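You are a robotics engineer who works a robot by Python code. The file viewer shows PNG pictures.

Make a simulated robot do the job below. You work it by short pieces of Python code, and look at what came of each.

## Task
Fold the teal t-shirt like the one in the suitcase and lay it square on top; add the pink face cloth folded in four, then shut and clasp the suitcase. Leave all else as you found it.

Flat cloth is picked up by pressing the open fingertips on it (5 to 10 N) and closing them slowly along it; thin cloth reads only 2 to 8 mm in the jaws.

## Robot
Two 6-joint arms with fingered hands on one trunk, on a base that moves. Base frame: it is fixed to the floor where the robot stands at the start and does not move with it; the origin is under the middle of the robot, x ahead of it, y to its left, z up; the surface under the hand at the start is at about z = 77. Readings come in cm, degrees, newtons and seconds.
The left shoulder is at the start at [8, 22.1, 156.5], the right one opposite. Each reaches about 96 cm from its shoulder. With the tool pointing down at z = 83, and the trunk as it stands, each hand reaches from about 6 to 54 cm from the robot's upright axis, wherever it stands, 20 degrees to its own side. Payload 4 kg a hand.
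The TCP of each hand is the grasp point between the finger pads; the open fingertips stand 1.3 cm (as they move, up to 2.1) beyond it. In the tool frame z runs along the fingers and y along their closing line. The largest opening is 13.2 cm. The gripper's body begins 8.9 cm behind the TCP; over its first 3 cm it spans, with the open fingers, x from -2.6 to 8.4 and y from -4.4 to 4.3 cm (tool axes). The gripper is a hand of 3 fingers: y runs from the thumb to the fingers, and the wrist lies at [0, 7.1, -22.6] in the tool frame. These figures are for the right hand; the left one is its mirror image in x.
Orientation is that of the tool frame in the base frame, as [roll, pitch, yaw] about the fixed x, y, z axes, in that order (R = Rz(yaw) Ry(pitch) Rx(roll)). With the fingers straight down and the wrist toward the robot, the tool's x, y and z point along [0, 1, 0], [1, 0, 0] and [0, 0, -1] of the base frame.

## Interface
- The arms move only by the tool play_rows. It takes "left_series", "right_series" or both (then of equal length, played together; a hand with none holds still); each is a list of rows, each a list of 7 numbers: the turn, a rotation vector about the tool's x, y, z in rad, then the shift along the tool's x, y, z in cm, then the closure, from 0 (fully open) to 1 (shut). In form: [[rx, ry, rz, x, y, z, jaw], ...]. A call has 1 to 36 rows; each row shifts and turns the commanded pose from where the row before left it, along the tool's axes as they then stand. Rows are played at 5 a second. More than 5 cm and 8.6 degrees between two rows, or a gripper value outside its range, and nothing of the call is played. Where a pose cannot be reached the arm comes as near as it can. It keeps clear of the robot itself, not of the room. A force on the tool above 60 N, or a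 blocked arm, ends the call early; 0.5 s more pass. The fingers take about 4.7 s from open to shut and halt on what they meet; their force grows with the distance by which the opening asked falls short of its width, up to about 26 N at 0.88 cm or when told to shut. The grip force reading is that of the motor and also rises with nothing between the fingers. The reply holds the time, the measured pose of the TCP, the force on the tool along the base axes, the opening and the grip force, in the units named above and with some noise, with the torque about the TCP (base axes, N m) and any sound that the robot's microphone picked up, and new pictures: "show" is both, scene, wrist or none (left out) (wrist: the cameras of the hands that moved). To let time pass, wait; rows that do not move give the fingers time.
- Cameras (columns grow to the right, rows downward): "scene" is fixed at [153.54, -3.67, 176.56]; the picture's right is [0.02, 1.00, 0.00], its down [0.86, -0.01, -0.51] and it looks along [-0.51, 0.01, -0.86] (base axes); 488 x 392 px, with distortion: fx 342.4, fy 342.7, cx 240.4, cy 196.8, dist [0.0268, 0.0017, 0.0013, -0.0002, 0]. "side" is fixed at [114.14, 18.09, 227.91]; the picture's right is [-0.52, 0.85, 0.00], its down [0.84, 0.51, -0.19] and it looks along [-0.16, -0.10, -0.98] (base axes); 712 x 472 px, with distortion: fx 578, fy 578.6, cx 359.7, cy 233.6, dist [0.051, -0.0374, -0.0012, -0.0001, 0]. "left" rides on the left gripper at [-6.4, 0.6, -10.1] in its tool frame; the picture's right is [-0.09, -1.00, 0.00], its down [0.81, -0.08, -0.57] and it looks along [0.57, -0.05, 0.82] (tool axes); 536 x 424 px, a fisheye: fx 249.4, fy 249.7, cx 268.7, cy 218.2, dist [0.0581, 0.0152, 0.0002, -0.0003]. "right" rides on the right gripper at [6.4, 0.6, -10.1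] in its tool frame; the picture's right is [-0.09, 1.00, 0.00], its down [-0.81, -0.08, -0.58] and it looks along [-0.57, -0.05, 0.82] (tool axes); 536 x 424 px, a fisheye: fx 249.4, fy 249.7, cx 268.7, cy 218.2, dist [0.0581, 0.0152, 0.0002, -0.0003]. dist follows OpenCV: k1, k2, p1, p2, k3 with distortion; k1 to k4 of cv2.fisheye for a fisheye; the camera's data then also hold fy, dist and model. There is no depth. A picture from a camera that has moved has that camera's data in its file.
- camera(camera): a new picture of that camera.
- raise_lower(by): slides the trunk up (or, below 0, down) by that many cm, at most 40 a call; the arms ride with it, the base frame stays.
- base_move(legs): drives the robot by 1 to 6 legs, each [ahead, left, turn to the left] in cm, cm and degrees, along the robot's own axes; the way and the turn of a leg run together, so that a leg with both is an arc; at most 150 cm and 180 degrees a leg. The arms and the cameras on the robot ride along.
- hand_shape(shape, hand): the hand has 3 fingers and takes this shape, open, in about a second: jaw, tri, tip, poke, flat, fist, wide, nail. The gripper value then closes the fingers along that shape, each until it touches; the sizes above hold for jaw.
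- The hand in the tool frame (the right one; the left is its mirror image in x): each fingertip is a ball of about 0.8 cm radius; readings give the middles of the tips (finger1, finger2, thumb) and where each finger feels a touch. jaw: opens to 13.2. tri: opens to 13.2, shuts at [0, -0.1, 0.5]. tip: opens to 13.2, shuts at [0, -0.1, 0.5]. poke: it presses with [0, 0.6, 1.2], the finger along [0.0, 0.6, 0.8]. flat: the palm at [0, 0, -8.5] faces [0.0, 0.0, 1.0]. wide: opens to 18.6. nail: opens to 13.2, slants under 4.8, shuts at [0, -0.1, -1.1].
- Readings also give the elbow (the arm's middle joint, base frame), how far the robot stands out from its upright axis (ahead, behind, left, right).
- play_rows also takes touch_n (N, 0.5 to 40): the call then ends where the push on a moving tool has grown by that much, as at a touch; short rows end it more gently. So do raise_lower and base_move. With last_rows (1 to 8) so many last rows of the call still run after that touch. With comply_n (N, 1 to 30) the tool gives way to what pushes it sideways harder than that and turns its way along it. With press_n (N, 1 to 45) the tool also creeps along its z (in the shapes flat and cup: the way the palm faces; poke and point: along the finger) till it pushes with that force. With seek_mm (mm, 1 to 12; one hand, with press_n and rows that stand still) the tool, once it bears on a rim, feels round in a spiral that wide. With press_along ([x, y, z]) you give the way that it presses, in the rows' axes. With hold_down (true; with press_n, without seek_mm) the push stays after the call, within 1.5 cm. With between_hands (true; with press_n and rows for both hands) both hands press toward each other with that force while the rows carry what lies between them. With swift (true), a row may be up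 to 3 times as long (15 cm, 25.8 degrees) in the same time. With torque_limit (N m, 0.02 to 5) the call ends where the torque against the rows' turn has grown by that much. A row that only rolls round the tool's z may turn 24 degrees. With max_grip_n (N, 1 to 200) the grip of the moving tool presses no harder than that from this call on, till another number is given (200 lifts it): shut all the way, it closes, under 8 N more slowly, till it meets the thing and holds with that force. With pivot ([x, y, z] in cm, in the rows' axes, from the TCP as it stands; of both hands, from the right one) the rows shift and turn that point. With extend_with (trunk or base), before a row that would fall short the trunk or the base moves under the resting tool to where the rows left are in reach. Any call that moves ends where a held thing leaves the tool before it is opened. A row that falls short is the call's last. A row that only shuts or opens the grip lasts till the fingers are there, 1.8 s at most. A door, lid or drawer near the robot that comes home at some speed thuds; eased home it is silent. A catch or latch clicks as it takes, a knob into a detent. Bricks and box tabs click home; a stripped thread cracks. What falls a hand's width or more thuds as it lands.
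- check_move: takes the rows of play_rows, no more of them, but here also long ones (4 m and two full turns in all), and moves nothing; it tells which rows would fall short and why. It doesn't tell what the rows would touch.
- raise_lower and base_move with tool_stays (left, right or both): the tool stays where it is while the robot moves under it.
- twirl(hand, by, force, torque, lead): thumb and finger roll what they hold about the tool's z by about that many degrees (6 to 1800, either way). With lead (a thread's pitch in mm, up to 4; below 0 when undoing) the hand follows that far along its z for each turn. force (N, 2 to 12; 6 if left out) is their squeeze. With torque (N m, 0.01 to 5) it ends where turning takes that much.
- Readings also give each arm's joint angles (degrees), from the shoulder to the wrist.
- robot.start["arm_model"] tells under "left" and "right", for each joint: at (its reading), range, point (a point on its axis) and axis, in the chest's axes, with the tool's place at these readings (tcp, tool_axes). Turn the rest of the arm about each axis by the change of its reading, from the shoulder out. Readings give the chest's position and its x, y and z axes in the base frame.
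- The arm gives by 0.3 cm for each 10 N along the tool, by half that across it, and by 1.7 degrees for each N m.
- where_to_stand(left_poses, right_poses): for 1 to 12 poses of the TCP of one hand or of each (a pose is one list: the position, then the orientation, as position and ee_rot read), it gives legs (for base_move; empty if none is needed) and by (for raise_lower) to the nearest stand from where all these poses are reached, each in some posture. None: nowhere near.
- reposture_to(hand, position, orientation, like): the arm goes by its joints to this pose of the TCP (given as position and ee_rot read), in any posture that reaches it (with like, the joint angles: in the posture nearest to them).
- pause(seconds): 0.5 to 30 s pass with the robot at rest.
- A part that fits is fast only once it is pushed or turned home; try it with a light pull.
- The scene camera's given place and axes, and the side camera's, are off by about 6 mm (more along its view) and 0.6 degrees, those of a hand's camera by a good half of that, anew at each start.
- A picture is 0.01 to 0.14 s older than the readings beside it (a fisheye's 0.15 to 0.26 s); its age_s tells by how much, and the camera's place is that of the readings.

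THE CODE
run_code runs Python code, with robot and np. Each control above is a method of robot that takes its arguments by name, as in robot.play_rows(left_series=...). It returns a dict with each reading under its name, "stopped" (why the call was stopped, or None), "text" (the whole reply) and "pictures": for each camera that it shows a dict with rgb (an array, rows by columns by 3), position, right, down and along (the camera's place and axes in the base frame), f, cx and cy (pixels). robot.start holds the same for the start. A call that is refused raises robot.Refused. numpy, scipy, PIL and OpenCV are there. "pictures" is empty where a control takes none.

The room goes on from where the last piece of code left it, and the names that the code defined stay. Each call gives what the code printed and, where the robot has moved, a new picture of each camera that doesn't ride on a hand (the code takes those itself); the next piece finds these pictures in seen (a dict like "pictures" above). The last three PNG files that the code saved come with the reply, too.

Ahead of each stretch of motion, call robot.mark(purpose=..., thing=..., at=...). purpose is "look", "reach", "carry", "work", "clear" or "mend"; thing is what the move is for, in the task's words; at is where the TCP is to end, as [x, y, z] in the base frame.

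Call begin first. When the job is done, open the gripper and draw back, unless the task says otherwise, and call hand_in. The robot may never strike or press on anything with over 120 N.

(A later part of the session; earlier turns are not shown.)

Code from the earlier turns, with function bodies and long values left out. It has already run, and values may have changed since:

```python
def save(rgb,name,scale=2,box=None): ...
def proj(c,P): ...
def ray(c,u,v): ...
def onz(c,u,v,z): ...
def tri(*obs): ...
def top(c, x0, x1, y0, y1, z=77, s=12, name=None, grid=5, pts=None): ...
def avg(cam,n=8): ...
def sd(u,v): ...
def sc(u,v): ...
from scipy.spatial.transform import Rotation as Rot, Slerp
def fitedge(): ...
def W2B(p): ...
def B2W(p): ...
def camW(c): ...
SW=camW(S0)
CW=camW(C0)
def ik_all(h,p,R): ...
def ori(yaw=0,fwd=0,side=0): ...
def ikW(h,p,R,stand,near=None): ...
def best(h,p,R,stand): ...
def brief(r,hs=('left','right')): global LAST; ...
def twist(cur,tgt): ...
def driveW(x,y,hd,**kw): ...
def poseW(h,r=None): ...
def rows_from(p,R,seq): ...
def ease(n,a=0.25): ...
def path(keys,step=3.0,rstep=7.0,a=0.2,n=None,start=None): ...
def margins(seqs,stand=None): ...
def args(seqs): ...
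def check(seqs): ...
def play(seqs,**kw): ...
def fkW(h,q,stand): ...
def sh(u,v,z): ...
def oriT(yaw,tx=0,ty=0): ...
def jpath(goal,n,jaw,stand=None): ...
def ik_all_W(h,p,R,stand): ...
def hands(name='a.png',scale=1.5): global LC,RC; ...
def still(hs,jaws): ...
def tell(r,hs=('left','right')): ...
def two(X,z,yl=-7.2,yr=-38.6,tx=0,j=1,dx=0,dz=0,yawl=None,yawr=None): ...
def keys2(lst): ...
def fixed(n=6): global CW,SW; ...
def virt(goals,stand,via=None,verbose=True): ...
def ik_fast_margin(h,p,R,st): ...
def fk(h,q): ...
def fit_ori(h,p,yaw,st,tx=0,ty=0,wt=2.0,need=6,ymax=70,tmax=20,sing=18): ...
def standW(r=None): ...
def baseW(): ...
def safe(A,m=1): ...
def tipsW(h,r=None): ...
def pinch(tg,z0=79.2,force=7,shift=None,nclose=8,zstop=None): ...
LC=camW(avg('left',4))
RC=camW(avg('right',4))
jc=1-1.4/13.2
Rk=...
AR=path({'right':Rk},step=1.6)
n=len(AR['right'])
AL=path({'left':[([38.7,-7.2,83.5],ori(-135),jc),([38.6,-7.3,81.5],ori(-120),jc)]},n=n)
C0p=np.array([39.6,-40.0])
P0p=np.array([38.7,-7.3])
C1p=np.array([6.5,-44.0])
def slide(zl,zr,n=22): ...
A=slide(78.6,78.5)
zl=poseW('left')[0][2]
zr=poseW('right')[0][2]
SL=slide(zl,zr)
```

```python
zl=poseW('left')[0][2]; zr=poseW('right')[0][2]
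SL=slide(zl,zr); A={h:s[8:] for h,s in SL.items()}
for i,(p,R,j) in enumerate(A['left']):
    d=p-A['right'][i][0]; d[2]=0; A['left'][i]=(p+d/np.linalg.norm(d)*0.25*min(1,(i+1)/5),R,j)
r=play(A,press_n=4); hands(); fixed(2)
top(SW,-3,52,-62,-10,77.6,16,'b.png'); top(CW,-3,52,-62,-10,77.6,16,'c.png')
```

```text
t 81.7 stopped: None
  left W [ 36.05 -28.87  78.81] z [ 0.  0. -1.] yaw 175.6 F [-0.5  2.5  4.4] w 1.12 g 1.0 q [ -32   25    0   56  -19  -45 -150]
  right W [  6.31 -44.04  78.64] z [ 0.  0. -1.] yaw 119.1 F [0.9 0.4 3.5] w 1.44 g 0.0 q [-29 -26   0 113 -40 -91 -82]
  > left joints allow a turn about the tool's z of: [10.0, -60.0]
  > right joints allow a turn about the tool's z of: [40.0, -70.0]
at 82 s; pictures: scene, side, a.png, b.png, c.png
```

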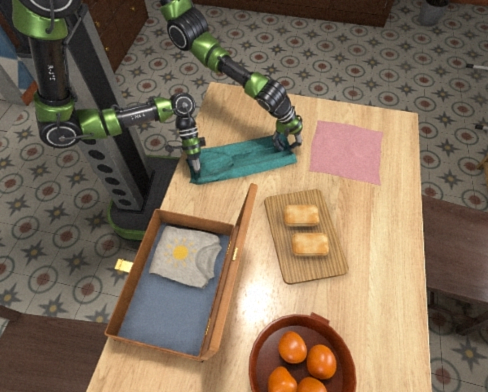

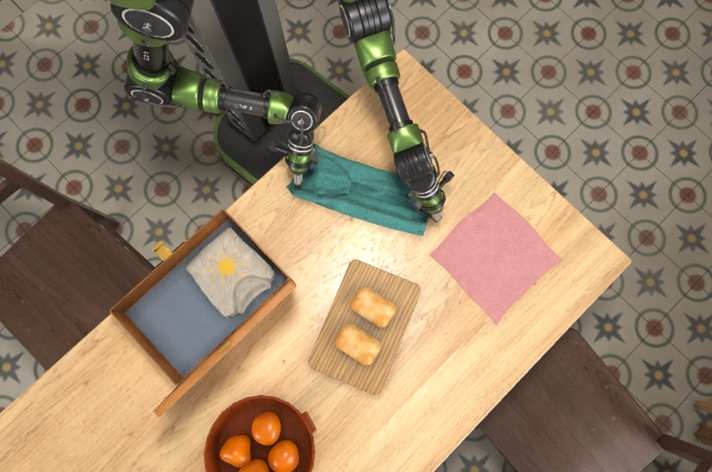

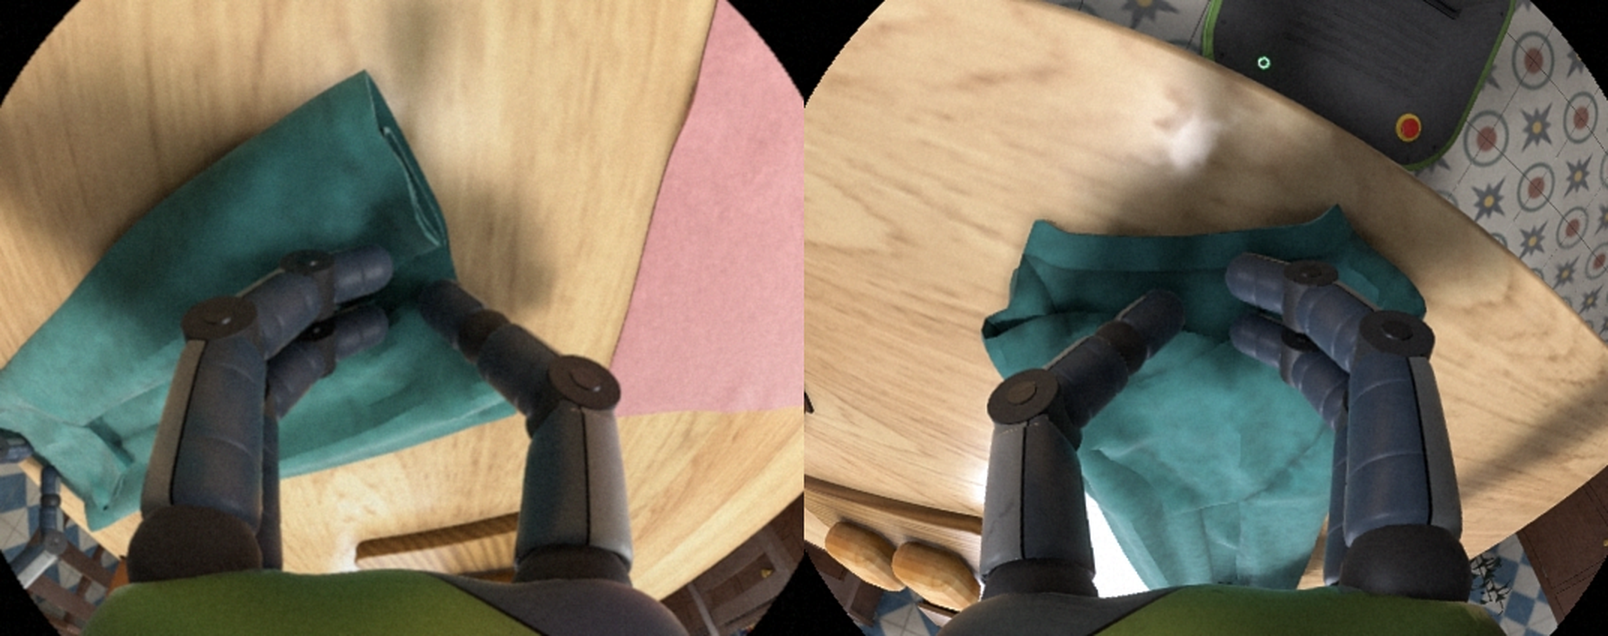

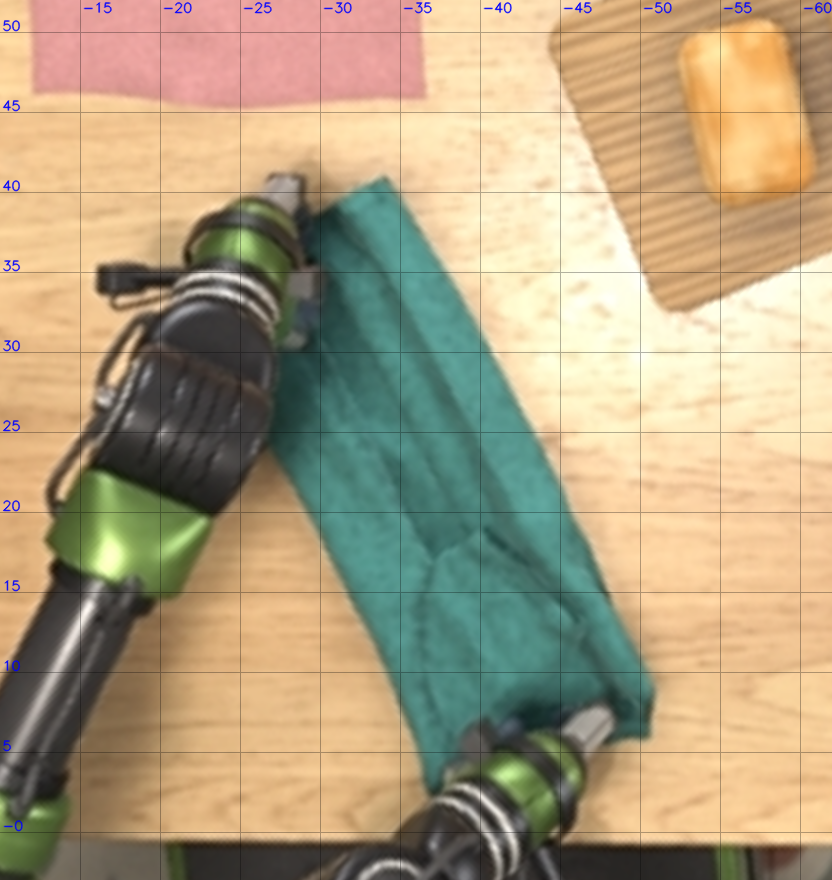

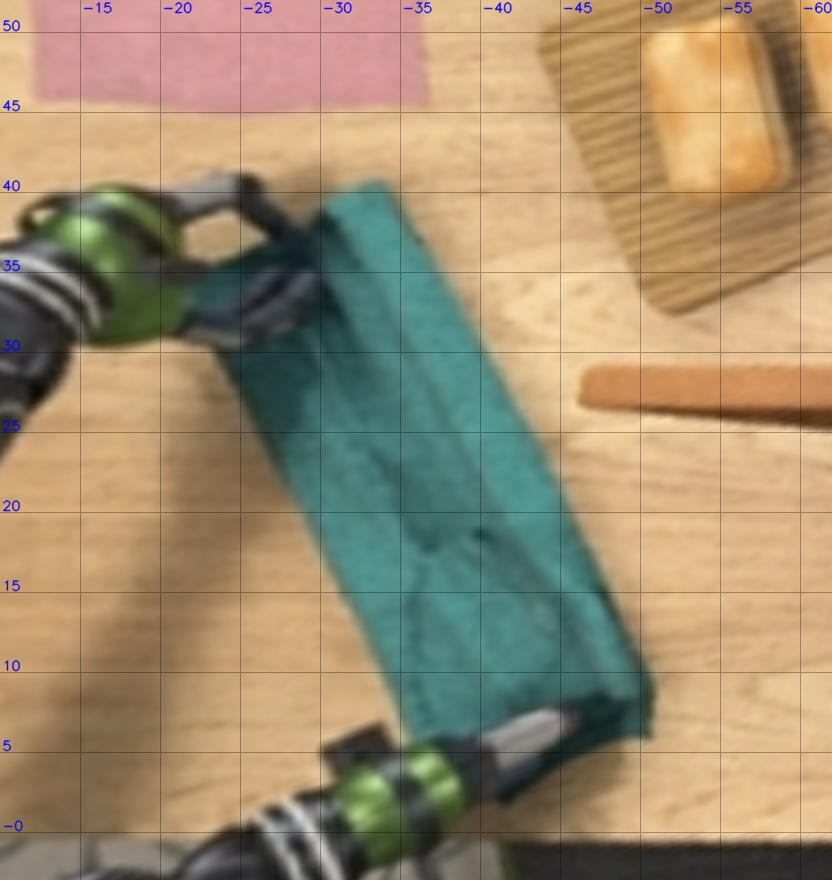

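```python
hA=onz(LC,367/1.5-.5,71/1.5-.5,77.6); print('hem A',hA.round(1))
for n,(u,v) in {'neckB':(1036,220),'neckA':(1338,205),'shB':(982,322),'shA':(1425,300)}.items(): print(n,onz(RC,u/1.5-536-.5,v/1.5-.5,77.5).round(1))
AX=26.8; ea=np.array([np.cos(np.radians(AX)),np.sin(np.radians(AX)),0]); eb=np.array([-ea[1],ea[0],0])
Hc=np.array([37.5,-27.7,0])
def oriS(ax,yaw=180,ta=0,tb=0): return Rot.from_euler('z',ax,degrees=True).as_matrix()@oriT(yaw,ta,tb)
def pair(c,ax,half,z,ta=0,out=3,j=1,dyaw=3):
    a=np.radians(ax); b=np.array([-np.sin(a),np.cos(a),0]); c=np.array([c[0],c[1],z],float)
    return (c+half*b,oriS(ax,180+dyaw,ta,-out),j),(c-half*b,oriS(ax,180-dyaw,ta,out),j)
for S3 in((-23,-58,26.5,142.3),(-26,-59,26,142.3)):
    print(S3)
    for s,z,ta in((2.3,78.7,0),(10,90,5),(20,93,10),(30,88,15),(35,80,15),(35,80,25),(36,79,0),(25,99,0)):
        l,rr=pair(Hc-s*ea,AX,5.3,z,ta)
        print(s,z,ta,best('left',l[0],l[1],S3)[0].round(),best('right',rr[0],rr[1],S3)[0].round())
        virt({'left':[l[:2]],'right':[rr[:2]]},S3)
```

```text
hem A [ 35.  -21.7  77.6]
neckB [  6.  -50.4  77.5]
neckA [  1.7 -41.6  77.5]
shB [ 11.2 -51.9  77.5]
shA [  3.1 -36.3  77.5]
(-23, -58, 26.5, 142.3)
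2.3 78.7 0 [ -17.   26.    0.   55.  -16.  -43. -150.] [ -18.   26.    0.   54.  -16.  -43. -151.]
    [21, 21] every row is in reach
10 90 5 [ -21.   10.    0.   96.  -17.  -64. -152.] [ -21.   10.    0.   96.  -16.  -64. -153.]
    [19, 19] every row is in reach
20 93 10 [ -29.   -6.    0.  118.  -24.  -67. -146.] [ -29.   -6.    0.  117.  -23.  -67. -147.]
    [25, 25] every row is in reach
30 88 15 [ -43.  -22.    0.  121.  -40.  -60. -124.] [ -43.  -22.    0.  121.  -40.  -60. -125.]
    [25, 25] every row is in reach
35 80 15 [ -52.  -27.    0.  111.  -51.  -57. -103.] [ -52.  -27.    0.  111.  -51.  -56. -104.]
    [36, 36] every row is in reach
35 80 25 [-61. -28.   0. 107. -67. -60. -87.] [-60. -28.   0. 108. -67. -59. -87.]
    [37, 37] every row is in reach
36 79 0 [ -43.  -22.    0.  111.  -30.  -60. -124.] [ -43.  -22.    0.  111.  -30.  -60. -125.]
    [36, 36] every row is in reach
25 99 0 [ -30.   -3.    0.  128.  -18.  -89. -152.] [ -30.   -2.    0.  128.  -18.  -89. -152.]
    [19, 19] every row is in reach
(-26, -59, 26, 142.3)
2.3 78.7 0 [ -16.   33.    0.   43.  -17.  -38. -149.] [ -17.   34.    0.   42.  -16.  -37. -151.]
    [23, 21] every row is in reach
10 90 5 [ -20.   14.    0.   90.  -16.  -62. -153.] [ -20.   14.    0.   90.  -15.  -62. -155.]
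    [19, 17] every row is in reach
20 93 10 [ -27.   -1.    0.  113.  -23.  -67. -148.] [ -26.   -1.    0.  113.  -21.  -66. -150.]
    [24, 22] every row is in reach
30 88 15 [ -39.  -18.    0.  119.  -38.  -59. -128.] [ -38.  -19.    0.  119.  -36.  -57. -131.]
    [28, 28] every row is in reach
35 80 15 [ -47.  -23.    0.  109.  -49.  -53. -109.] [ -45.  -24.    0.  109.  -48.  -51. -111.]
    [38, 37] every row is in reach
35 80 25 [-54. -25.   0. 106. -66. -54. -91.] [-52. -26.   0. 106. -66. -51. -93.]
    [40, 40] every row is in reach
36 79 0 [ -39.  -19.    0.  108.  -28.  -59. -128.] [ -38.  -19.    0.  108.  -27.  -58. -131.]
    [38, 38] every row is in reach
25 99 0 [ -27.    1.    0.  124.  -17.  -88. -153.] [ -27.    2.    0.  123.  -16.  -88. -155.]
    [19, 17] every row is in reach
at 82 s; pictures: scene, side
```

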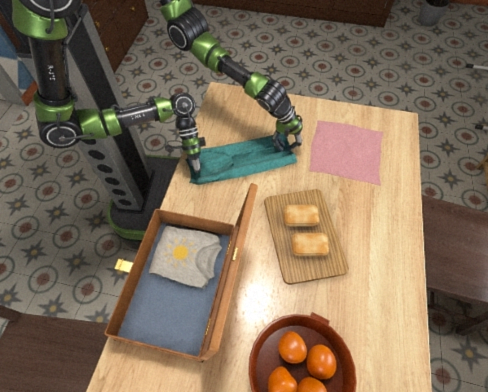

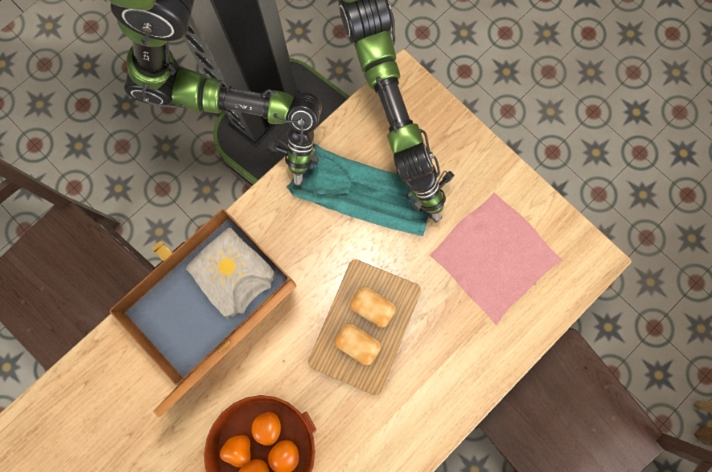

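```python
b0=baseW(); a=np.radians(b0[2]); c=b0[:2]+65*np.array([np.cos(a),np.sin(a)])
j3=1-2.8/13.2
l,rr=pair(c,b0[2],5.4,84.5,j=j3)
pl,Rl=poseW('left'); pr,Rr=poseW('right')
K={'left':[(pl+[0,0,3],Rl,jc),([37.5,-21,84.5],ori(186),j3),l],'right':[(pr+[0,0,3],Rr,jc),([20,-37,85.5],ori(155),j3),rr]}
A=path(K,step=3.2); margins(A); check(A)
if safe(A):
    robot.mark(purpose='reach',thing='teal t-shirt',at=W2B(Hc-2.3*ea-5.3*eb+[0,0,79]).tolist())
    r=play(A); r=driveW(-24.5,-58.8,26.5)
    hands(); fixed(3)
    top(LC,20,46,-42,-14,77.6,26,'b.png',grid=2,pts=tipsW('left')); top(RC,20,46,-42,-14,77.6,26,'c.png',grid=2,pts=tipsW('right'))
```

```text
left 16 margins [20, 19, 20, 20, 19, 19, 19, 20, 19, 18, 18, 17, 17, 17, 17, 17]
   max joint step [2. 1. 0. 4. 1. 3. 1.] end q [ -17.   23.    0.   70.  -13.  -55. -155.]
right 16 margins [22, 20, 22, 25, 28, 31, 34, 38, 40, 36, 33, 29, 25, 21, 19, 18]
   max joint step [1. 5. 0. 7. 3. 4. 8.] end q [ -18.   23.    0.   70.  -14.  -55. -154.]
n 16 max step [(np.float64(2.04), np.float64(2.0)), (np.float64(3.85), np.float64(6.7))]
every row is in reach
left fingertips at the last pose, as now bent (base frame): [[61.5, 18.9, 83.7], [63.9, 18.7, 83.8], [62.9, 21.5, 83.9]]
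right fingertips at the last pose, as now bent (base frame): [[74.3, 16.8, 83.6], [72.0, 17.2, 83.6], [73.8, 20.1, 83.7]]
t 85.5 stopped: None
  left W [ 39.35 -16.32  84.26] z [ 0.01 -0.06 -1.  ] yaw -171.0 F [-0.6  0.3 -0.8] w 2.76 g 0.0 q [ -18   22    0   71  -13  -54 -155]
  right W [ 40.51 -27.11  84.12] z [-0.01  0.05 -1.  ] yaw -176.9 F [-0.8 -0.1  0. ] w 2.6 g 0.1 q [ -18   22    0   71  -14  -55 -154]
  > left joints allow a turn about the tool's z of: [10.0, -40.0]
  > right joints allow a turn about the tool's z of: [30.0, -10.0]
leg [ -8.3 -29.2  20.4]
t 88.1 stopped: None
  left W [ 31.37 -24.84  84.26] z [ 0.02 -0.05 -1.  ] yaw -150.2 F [-0.4  0.8 -0.9] w 2.76 g 0.0 q [ -18   22    0   71  -13  -54 -154]
  right W [ 36.25 -34.51  84.1 ] z [-0.03  0.05 -1.  ] yaw -156.2 F [-0.5 -0.1  0. ] w 2.6 g 0.0 q [ -18   22    0   71  -14  -55 -154]
stand [-23.4 -59.   27.2 142.2]
at 88 s; pictures: scene, side, a.png, b.png, c.png
```

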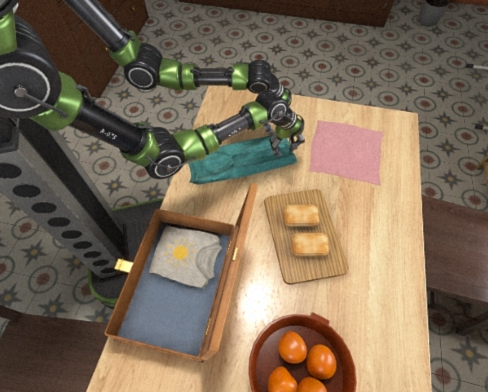

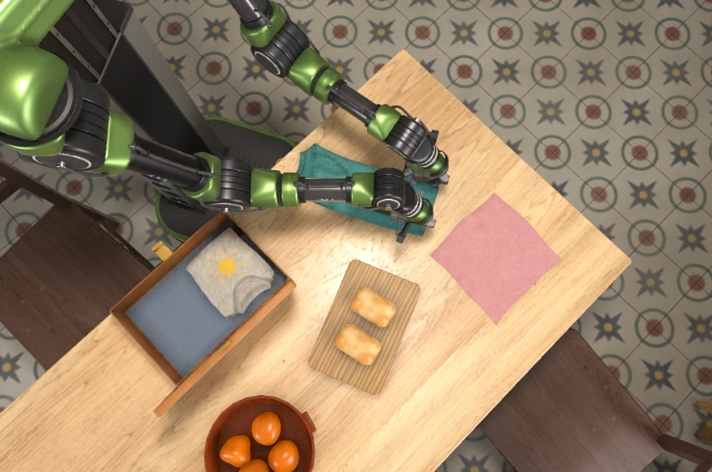

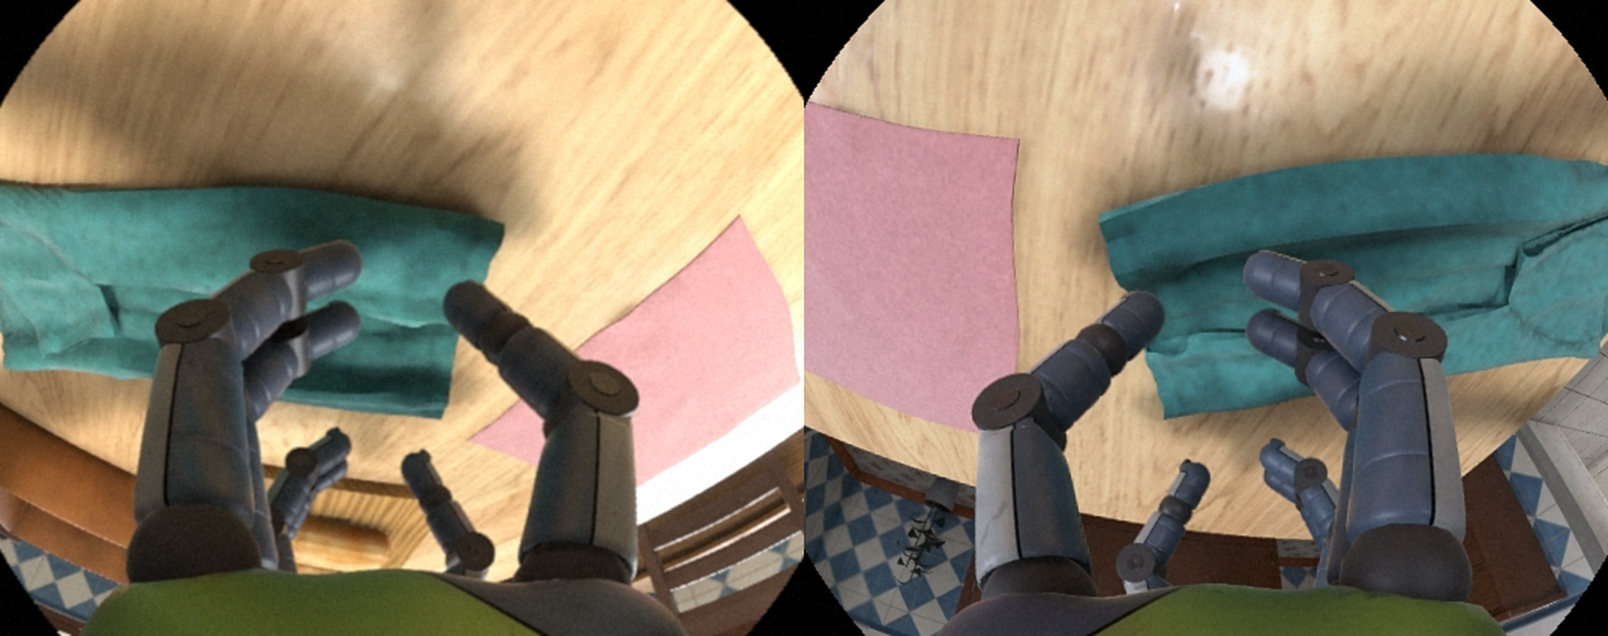

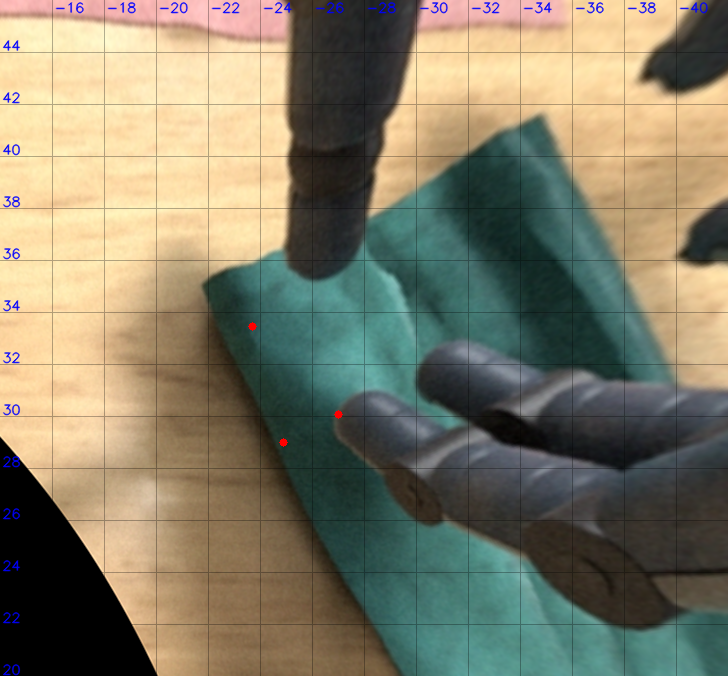

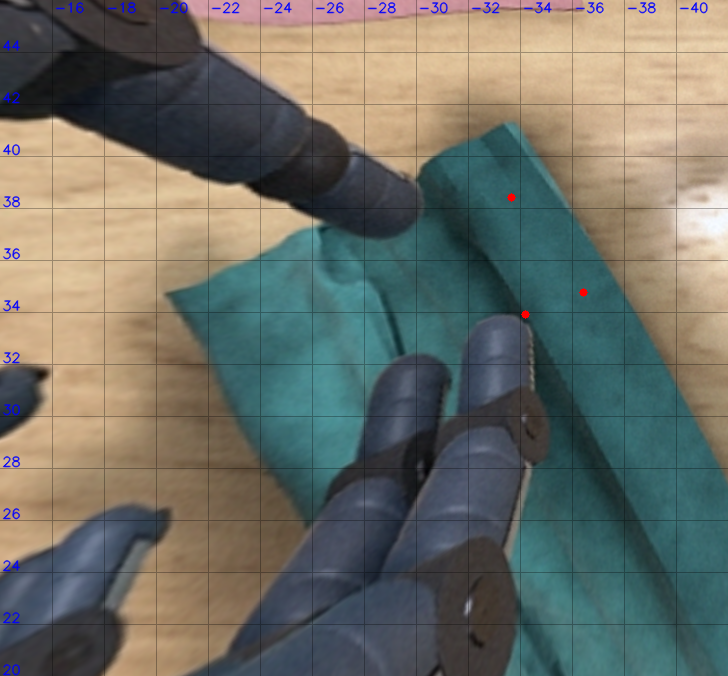

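```python
AX=27.0; ea=np.array([np.cos(np.radians(AX)),np.sin(np.radians(AX)),0]); eb=np.array([-ea[1],ea[0],0])
Hc=np.array([38.1,-27.75,0])
l,rr=pair(Hc-2.7*ea,AX,4.7,79,out=4,j=j3)
check({'left':[l],'right':[rr]})
robot.mark(purpose='work',thing='teal t-shirt',at=W2B(rr[0]).tolist())
r=pinch({'left':(l[0][0],l[0][1],l[1]),'right':(rr[0][0],rr[0][1],rr[1])},z0=79.8,shift={'left':1.2,'right':1.2},nclose=6)
hands()
```

```text
n 1 max step [(np.float64(5.7), np.float64(0.8)), (np.float64(5.51), np.float64(1.0))]
every row is in reach
left fingertips at the last pose, as now bent (base frame): [[69.0, 9.9, 78.4], [71.3, 10.6, 78.6], [68.9, 14.6, 78.6]]
right fingertips at the last pose, as now bent (base frame): [[80.2, 12.7, 78.4], [77.8, 12.2, 78.5], [78.2, 16.8, 78.6]]
t 91.7 stopped: stopped in row 9 (left hand): the force on the tool changed by as much as was asked; the commanded pose now lies on the row's line, as far along as the tool got
  left W [ 33.59 -24.7   78.86] z [ 0.03 -0.06 -1.  ] yaw -150.2 F [-0.6 -0.1  1.6] w 2.72 g 0.1 q [ -18   28    0   52  -15  -42 -150]
  right W [ 37.82 -33.04  78.89] z [-0.03  0.06 -1.  ] yaw -156.1 F [-0.7 -0.5  1.9] w 2.72 g 0.1 q [ -17   28    0   53  -15  -43 -150]
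  > left joints allow a turn about the tool's z of: [10.0, -30.0]
  > right joints allow a turn about the tool's z of: [30.0, -10.0]
  > stopped in row 9 (left hand): the force on the tool changed by as much as was asked; the commanded pose now lies on the row's line, as far along as the tool got
t 94.5 stopped: None
  left W [ 32.72 -25.33  78.43] z [ 0.04 -0.06 -1.  ] yaw -150.2 F [1.5 2.6 8.7] w 1.24 g 25.6 q [ -18   26    0   54  -15  -42 -150]
  right W [ 36.8  -33.49  78.51] z [-0.03  0.06 -1.  ] yaw -156.1 F [ 0.8 -0.1  7.2] w 1.4 g 26.0 q [ -18   26    0   55  -16  -43 -150]
   left {'fingertips': [[-1.17, 0.56, 0.09], [1.23, 0.83, 0.22], [-0.06, -0.59, -0.13]]}
   right {'fingertips': [[1.2, 0.8, 0.21], [-1.22, 0.9, 0.33], [0.09, -0.65, -0.04]]}
at 95 s; pictures: scene, side, a.png
```

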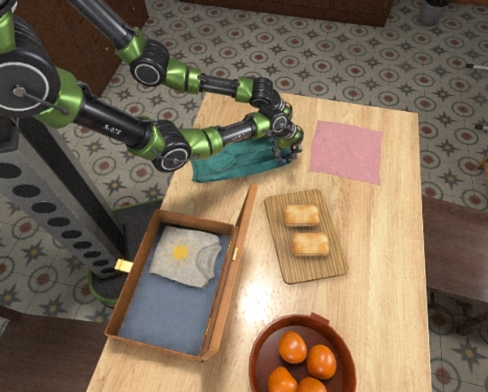

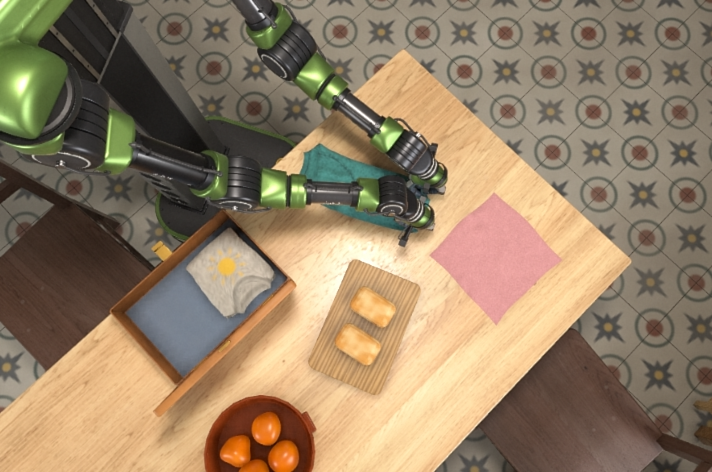

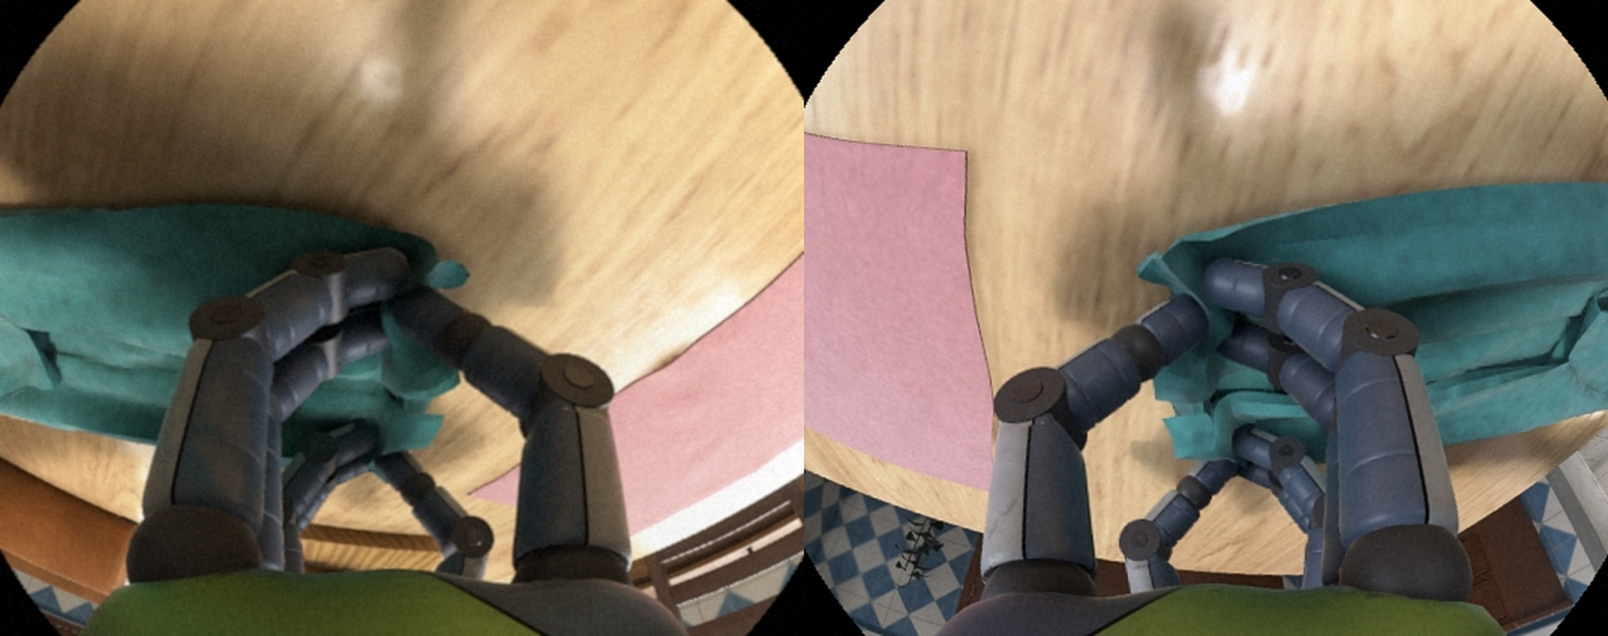

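```python
def P3(s,z,ta=0,off=0,j=1,half=4.75): return pair(Hc-s*ea+off*eb,AX,half,z,ta,out=4,j=j)
K=keys2([P3(4.8,81.5),P3(9,86.5,4),P3(17,89.5,9,0.1)])
A=path(K,step=2.2); margins(A)
robot.mark(purpose='work',thing='teal t-shirt',at=W2B(P3(32.5,80.5)[1][0]).tolist())
r=play(A); hands(); fixed(2)
save(CW['rgb'],'b.png',7,(180,100,320,200)); save(SW['rgb'],'c.png',6,(280,130,460,260))
```

```text
left 10 margins [21, 20, 19, 19, 20, 20, 21, 22, 24, 25]
   max joint step [1. 3. 0. 7. 1. 4. 1.] end q [ -26.    0.    0.  106.  -21.  -61. -147.]
right 10 margins [21, 19, 19, 19, 19, 20, 21, 22, 24, 24]
   max joint step [1. 3. 0. 7. 2. 4. 2.] end q [ -25.   -0.    0.  106.  -21.  -61. -147.]
t 98.1 stopped: None
  left W [ 20.67 -31.19  89.13] z [ 0.17  0.01 -0.99] yaw -149.4 F [ 0.2  0.5 -1.2] w 1.08 g 25.7 q [ -26    0    0  106  -21  -61 -146]
  right W [ 25.06 -39.69  89.15] z [ 0.1   0.13 -0.99] yaw -156.5 F [-0.9  0.8 -0.5] w 1.08 g 26.2 q [ -25   -1    0  106  -21  -61 -147]
  > left joints allow a turn about the tool's z of: [20.0, -30.0]
  > right joints allow a turn about the tool's z of: [30.0, -10.0]
at 101 s; pictures: scene, side, a.png, b.png, c.png
```

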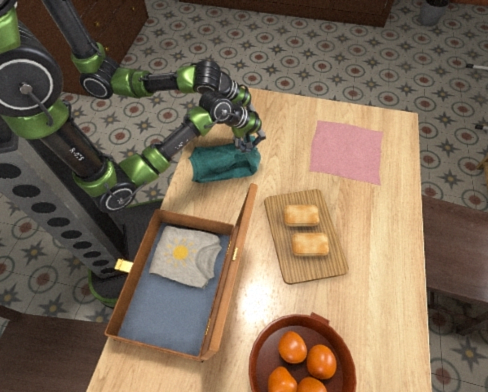

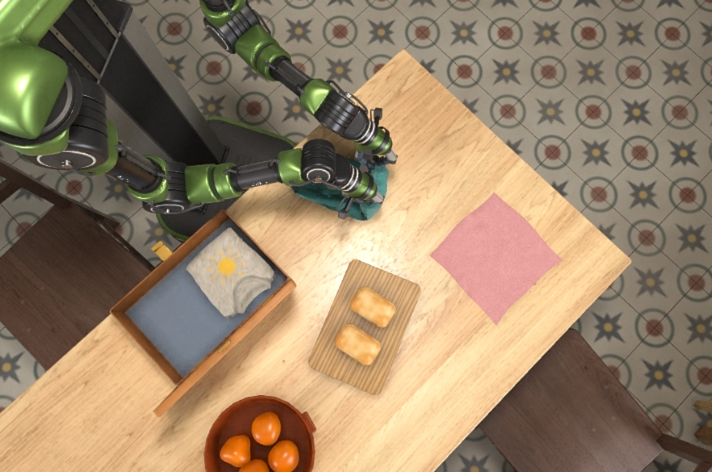

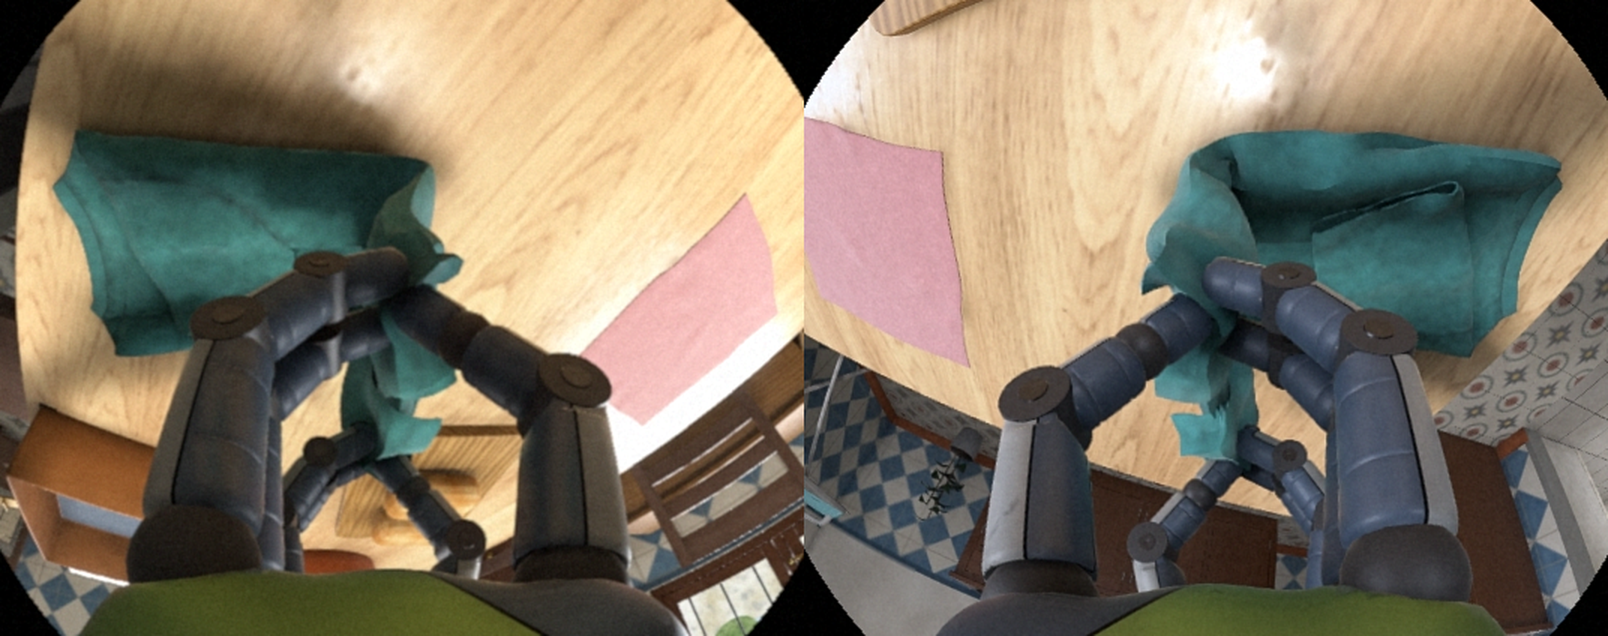

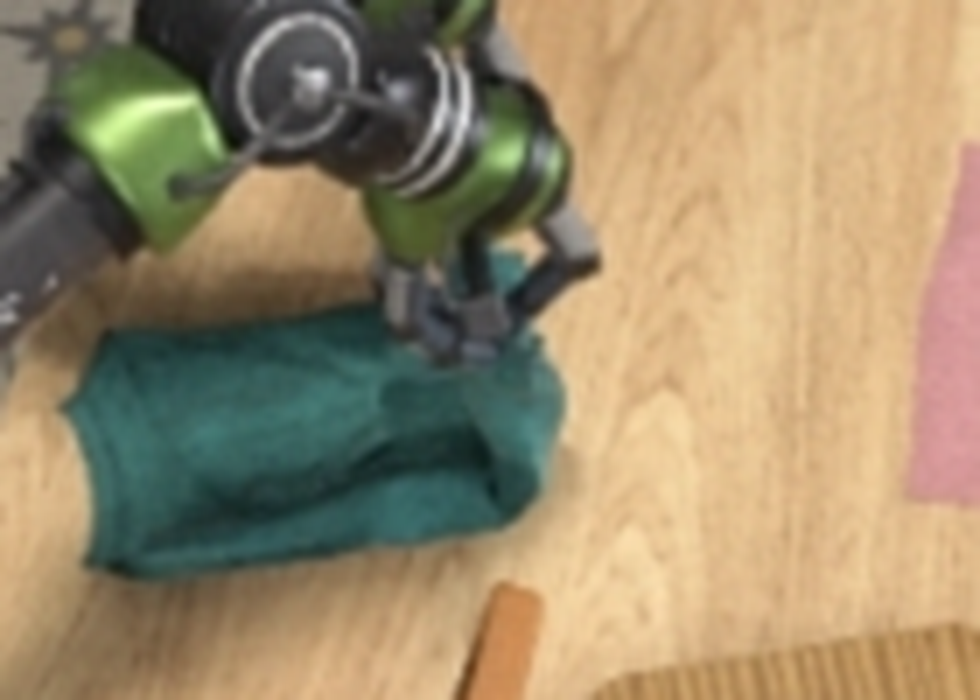

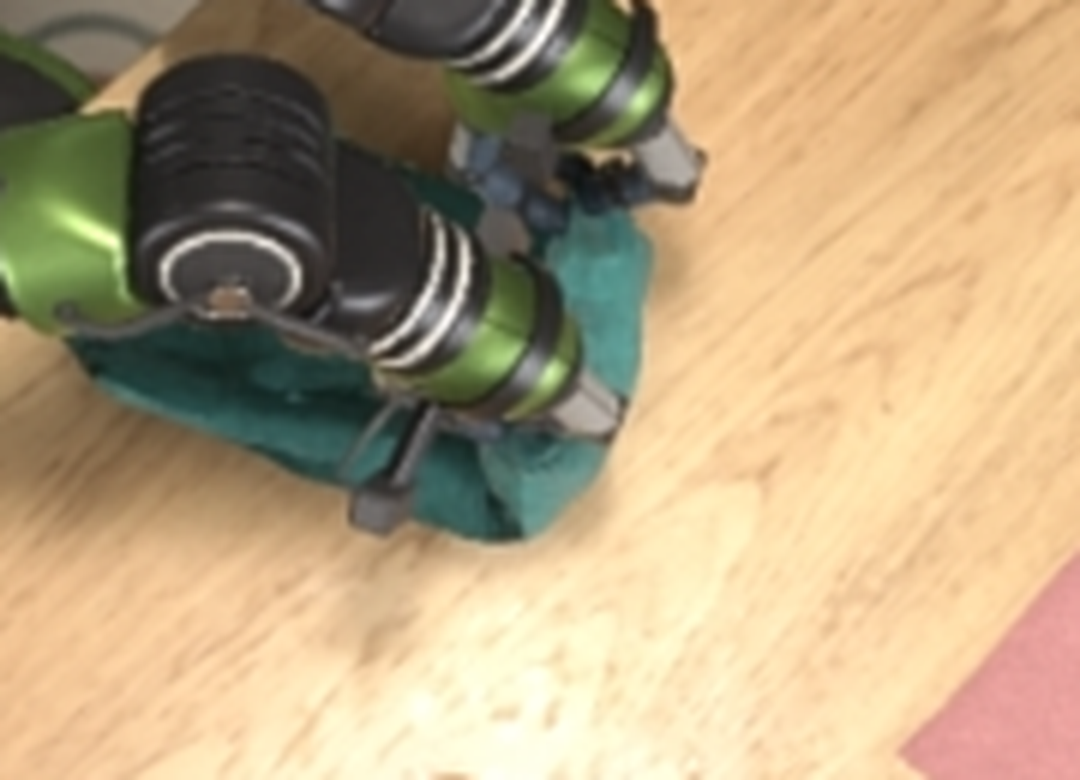

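```python
K=keys2([P3(25,87.3,15,0.2),P3(31.5,81.8,22,0.3)])
A=path(K,step=2.0); margins(A); check(A)
r=play(A); hands(); fixed(3)
def rot_cam(c,ax,origin):
    Rz=Rot.from_euler('z',ax,degrees=True).as_matrix(); d=dict(c); d['position']=(c['position']-origin)@Rz
    for k in('right','down','along'): d[k]=c[k]@Rz
    return d
a=top(rot_cam(SW,AX,Hc),-44,-10,-14,14,78,22,'b.png',grid=2); a=top(rot_cam(CW,AX,Hc),-44,-10,-14,14,78,22,'c.png',grid=2)
```

```text
left 10 margins [26, 28, 31, 33, 32, 32, 33, 34, 36, 37]
   max joint step [3. 3. 0. 3. 6. 2. 7.] end q [ -47.  -24.    0.  109.  -57.  -51. -103.]
right 10 margins [25, 28, 31, 33, 32, 32, 33, 34, 36, 37]
   max joint step [3. 3. 0. 3. 6. 2. 7.] end q [ -48.  -24.    0.  109.  -57.  -51. -103.]
n 10 max step [(np.float64(2.01), np.float64(1.6)), (np.float64(2.01), np.float64(1.6))]
every row is in reach
left fingertips at the last pose, as now bent (base frame): [[74.9, -16.6, 81.3], [77.3, -16.1, 81.3], [75.7, -15.4, 82.1]]
right fingertips at the last pose, as now bent (base frame): [[86.3, -14.0, 81.1], [83.9, -14.7, 81.3], [84.9, -13.1, 82.0]]
t 107.4 stopped: None
  left W [  7.68 -37.6   81.86] z [ 0.36  0.11 -0.93] yaw -148.0 F [-0.9  0.2 -1.7] w 1.04 g 25.6 q [ -48  -24    0  109  -57  -52 -102]
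  right W [ 11.93 -46.03  81.86] z [ 0.3   0.23 -0.92] yaw -157.7 F [-2.3  1.2  0.1] w 1.08 g 25.7 q [ -48  -24    0  109  -58  -51 -102]
  > left joints allow a turn about the tool's z of: [30.0, -20.0]
  > right joints allow a turn about the tool's z of: [20.0, -30.0]
at 107 s; pictures: scene, side, a.png, b.png, c.png
```

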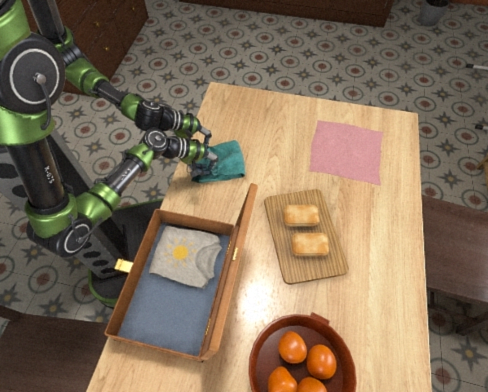

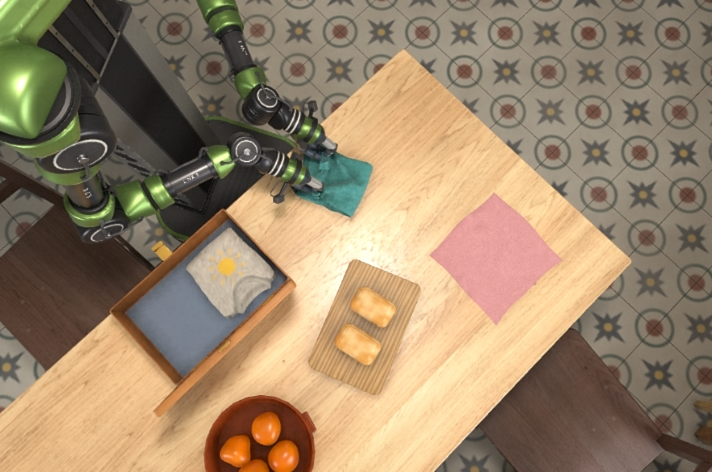

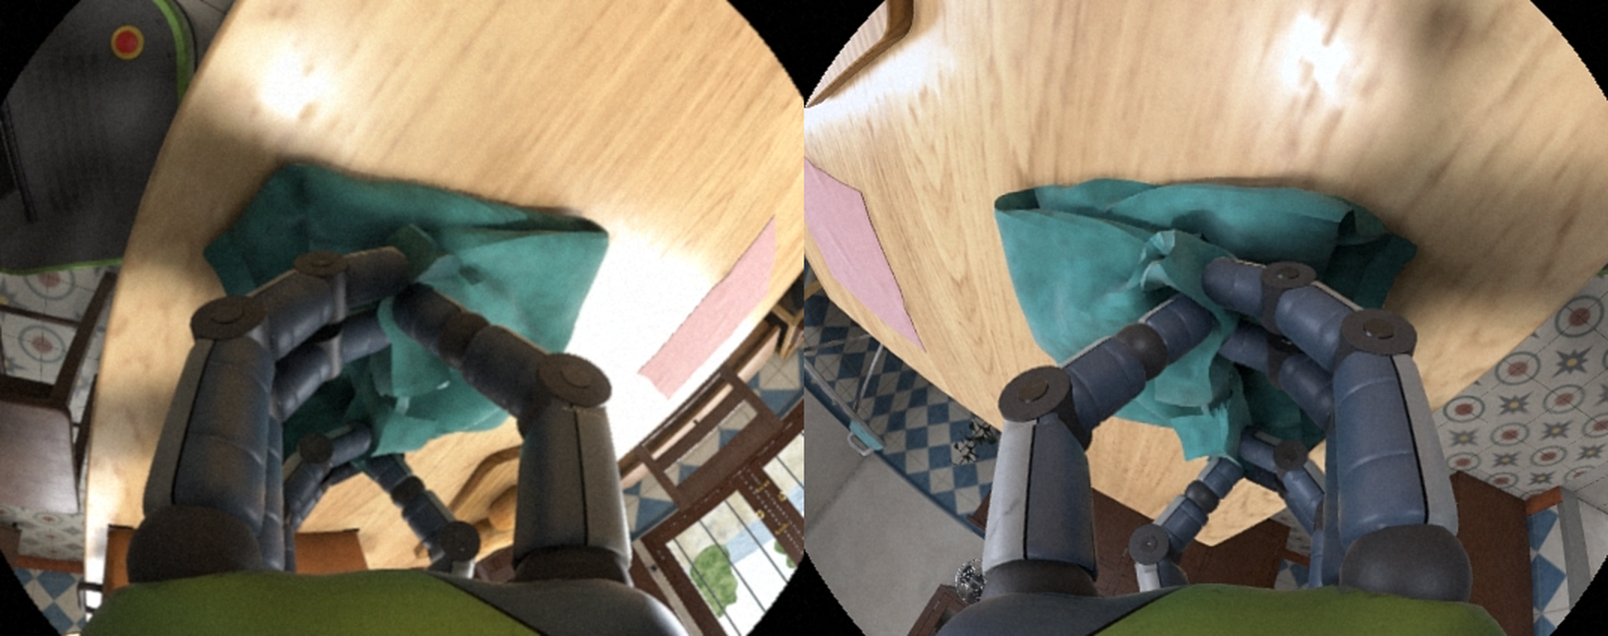

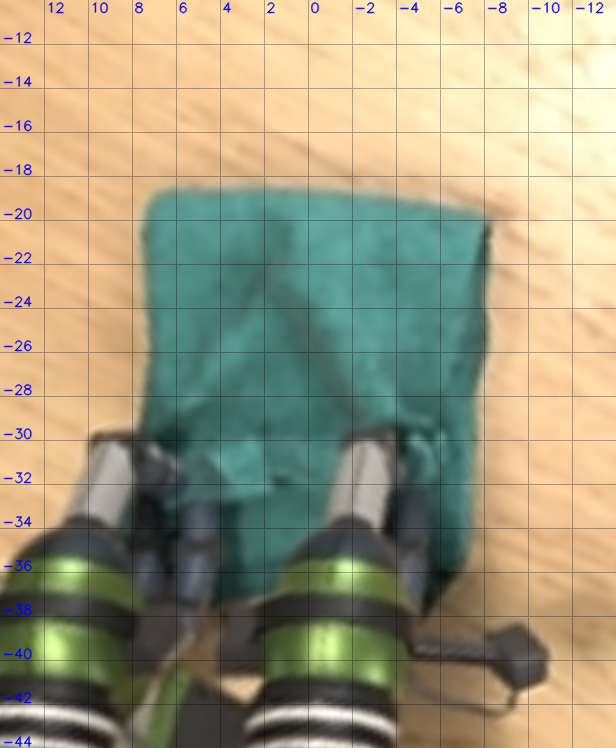

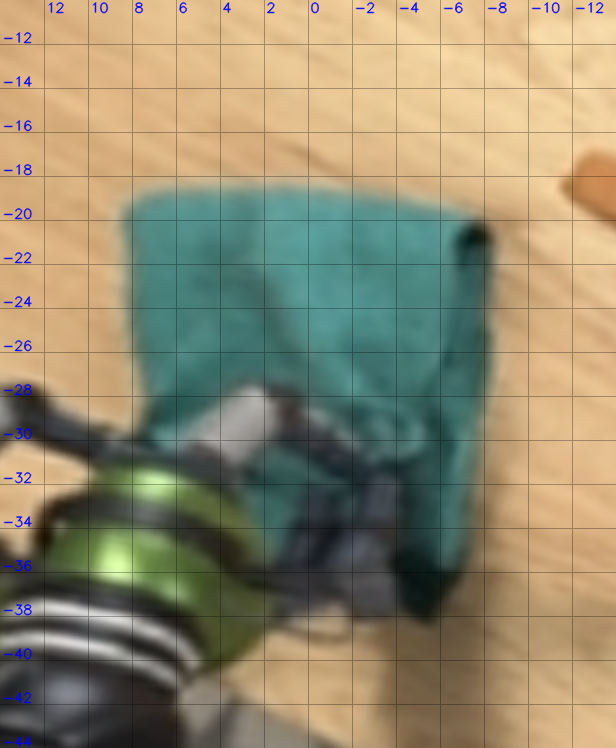

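```python
A={'left':[],'right':[]}
for sl,sr,z,ta,j in[(32.0,31.7,81.3,23,1),(32.6,31.9,80.8,24,1),(33.1,32.1,80.4,24,1),(33.3,32.3,80.4,22,.92),(33.5,32.5,80.5,19,.86),(33.8,32.8,80.5,16,.81),(34.2,33.2,80.5,13,.78),(35,34,80.3,10,.78),(36,35,80.1,7,.78),(37,36.1,80.0,4,.78),(38,37.2,80.1,2,.78),(38.7,38.1,80.8,0,.78),(38.9,38.6,82.2,0,.78),(38.4,38.3,83.6,0,.78),(37.5,37.5,84.5,0,.78)]:
    A['left'].append(P3(sl,z,ta,0.3,j)[0]); A['right'].append(P3(sr,z,ta,0.3,j)[1])
margins(A); check(A)
robot.mark(purpose='work',thing='teal t-shirt',at=W2B(A['right'][-1][0]).tolist())
r=play(A); hands(); fixed(3)
a=top(rot_cam(SW,AX,Hc),-44,-10,-14,14,78.3,22,'b.png',grid=2); a=top(rot_cam(CW,AX,Hc),-44,-10,-14,14,78.3,22,'c.png',grid=2)
```

```text
left 15 margins [38, 39, 40, 39, 38, 37, 36, 35, 35, 34, 33, 32, 29, 27, 26]
   max joint step [2. 1. 0. 3. 5. 2. 5.] end q [ -43.  -23.    0.  120.  -27.  -68. -129.]
right 15 margins [38, 40, 40, 39, 38, 37, 37, 36, 35, 35, 34, 32, 29, 27, 26]
   max joint step [2. 1. 0. 3. 5. 3. 5.] end q [ -43.  -23.    0.  120.  -27.  -68. -128.]
n 15 max step [(np.float64(1.49), np.float64(3.0)), (np.float64(1.49), np.float64(3.0))]
every row is in reach
left fingertips at the last pose, as now bent (base frame): [[76.3, -22.4, 84.2], [78.6, -22.1, 84.3], [77.1, -21.0, 84.6]]
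right fingertips at the last pose, as now bent (base frame): [[87.7, -19.9, 84.1], [85.3, -20.4, 84.3], [86.3, -18.8, 84.5]]
t 110.8 stopped: None
  left W [  2.47 -40.29  84.5 ] z [ 0.03 -0.06 -1.  ] yaw -150.2 F [-0.5  1.1 -0.7] w 2.88 g 0.0 q [ -44  -23    0  120  -28  -68 -128]
  right W [  6.71 -48.78  84.52] z [-0.03  0.06 -1.  ] yaw -156.0 F [-0.4 -0.2 -0.3] w 2.84 g 0.0 q [ -44  -23    0  120  -28  -68 -128]
  > left joints allow a turn about the tool's z of: [30.0, -30.0]
  > right joints allow a turn about the tool's z of: [30.0, -30.0]
at 111 s; pictures: scene, side, a.png, b.png, c.png
```

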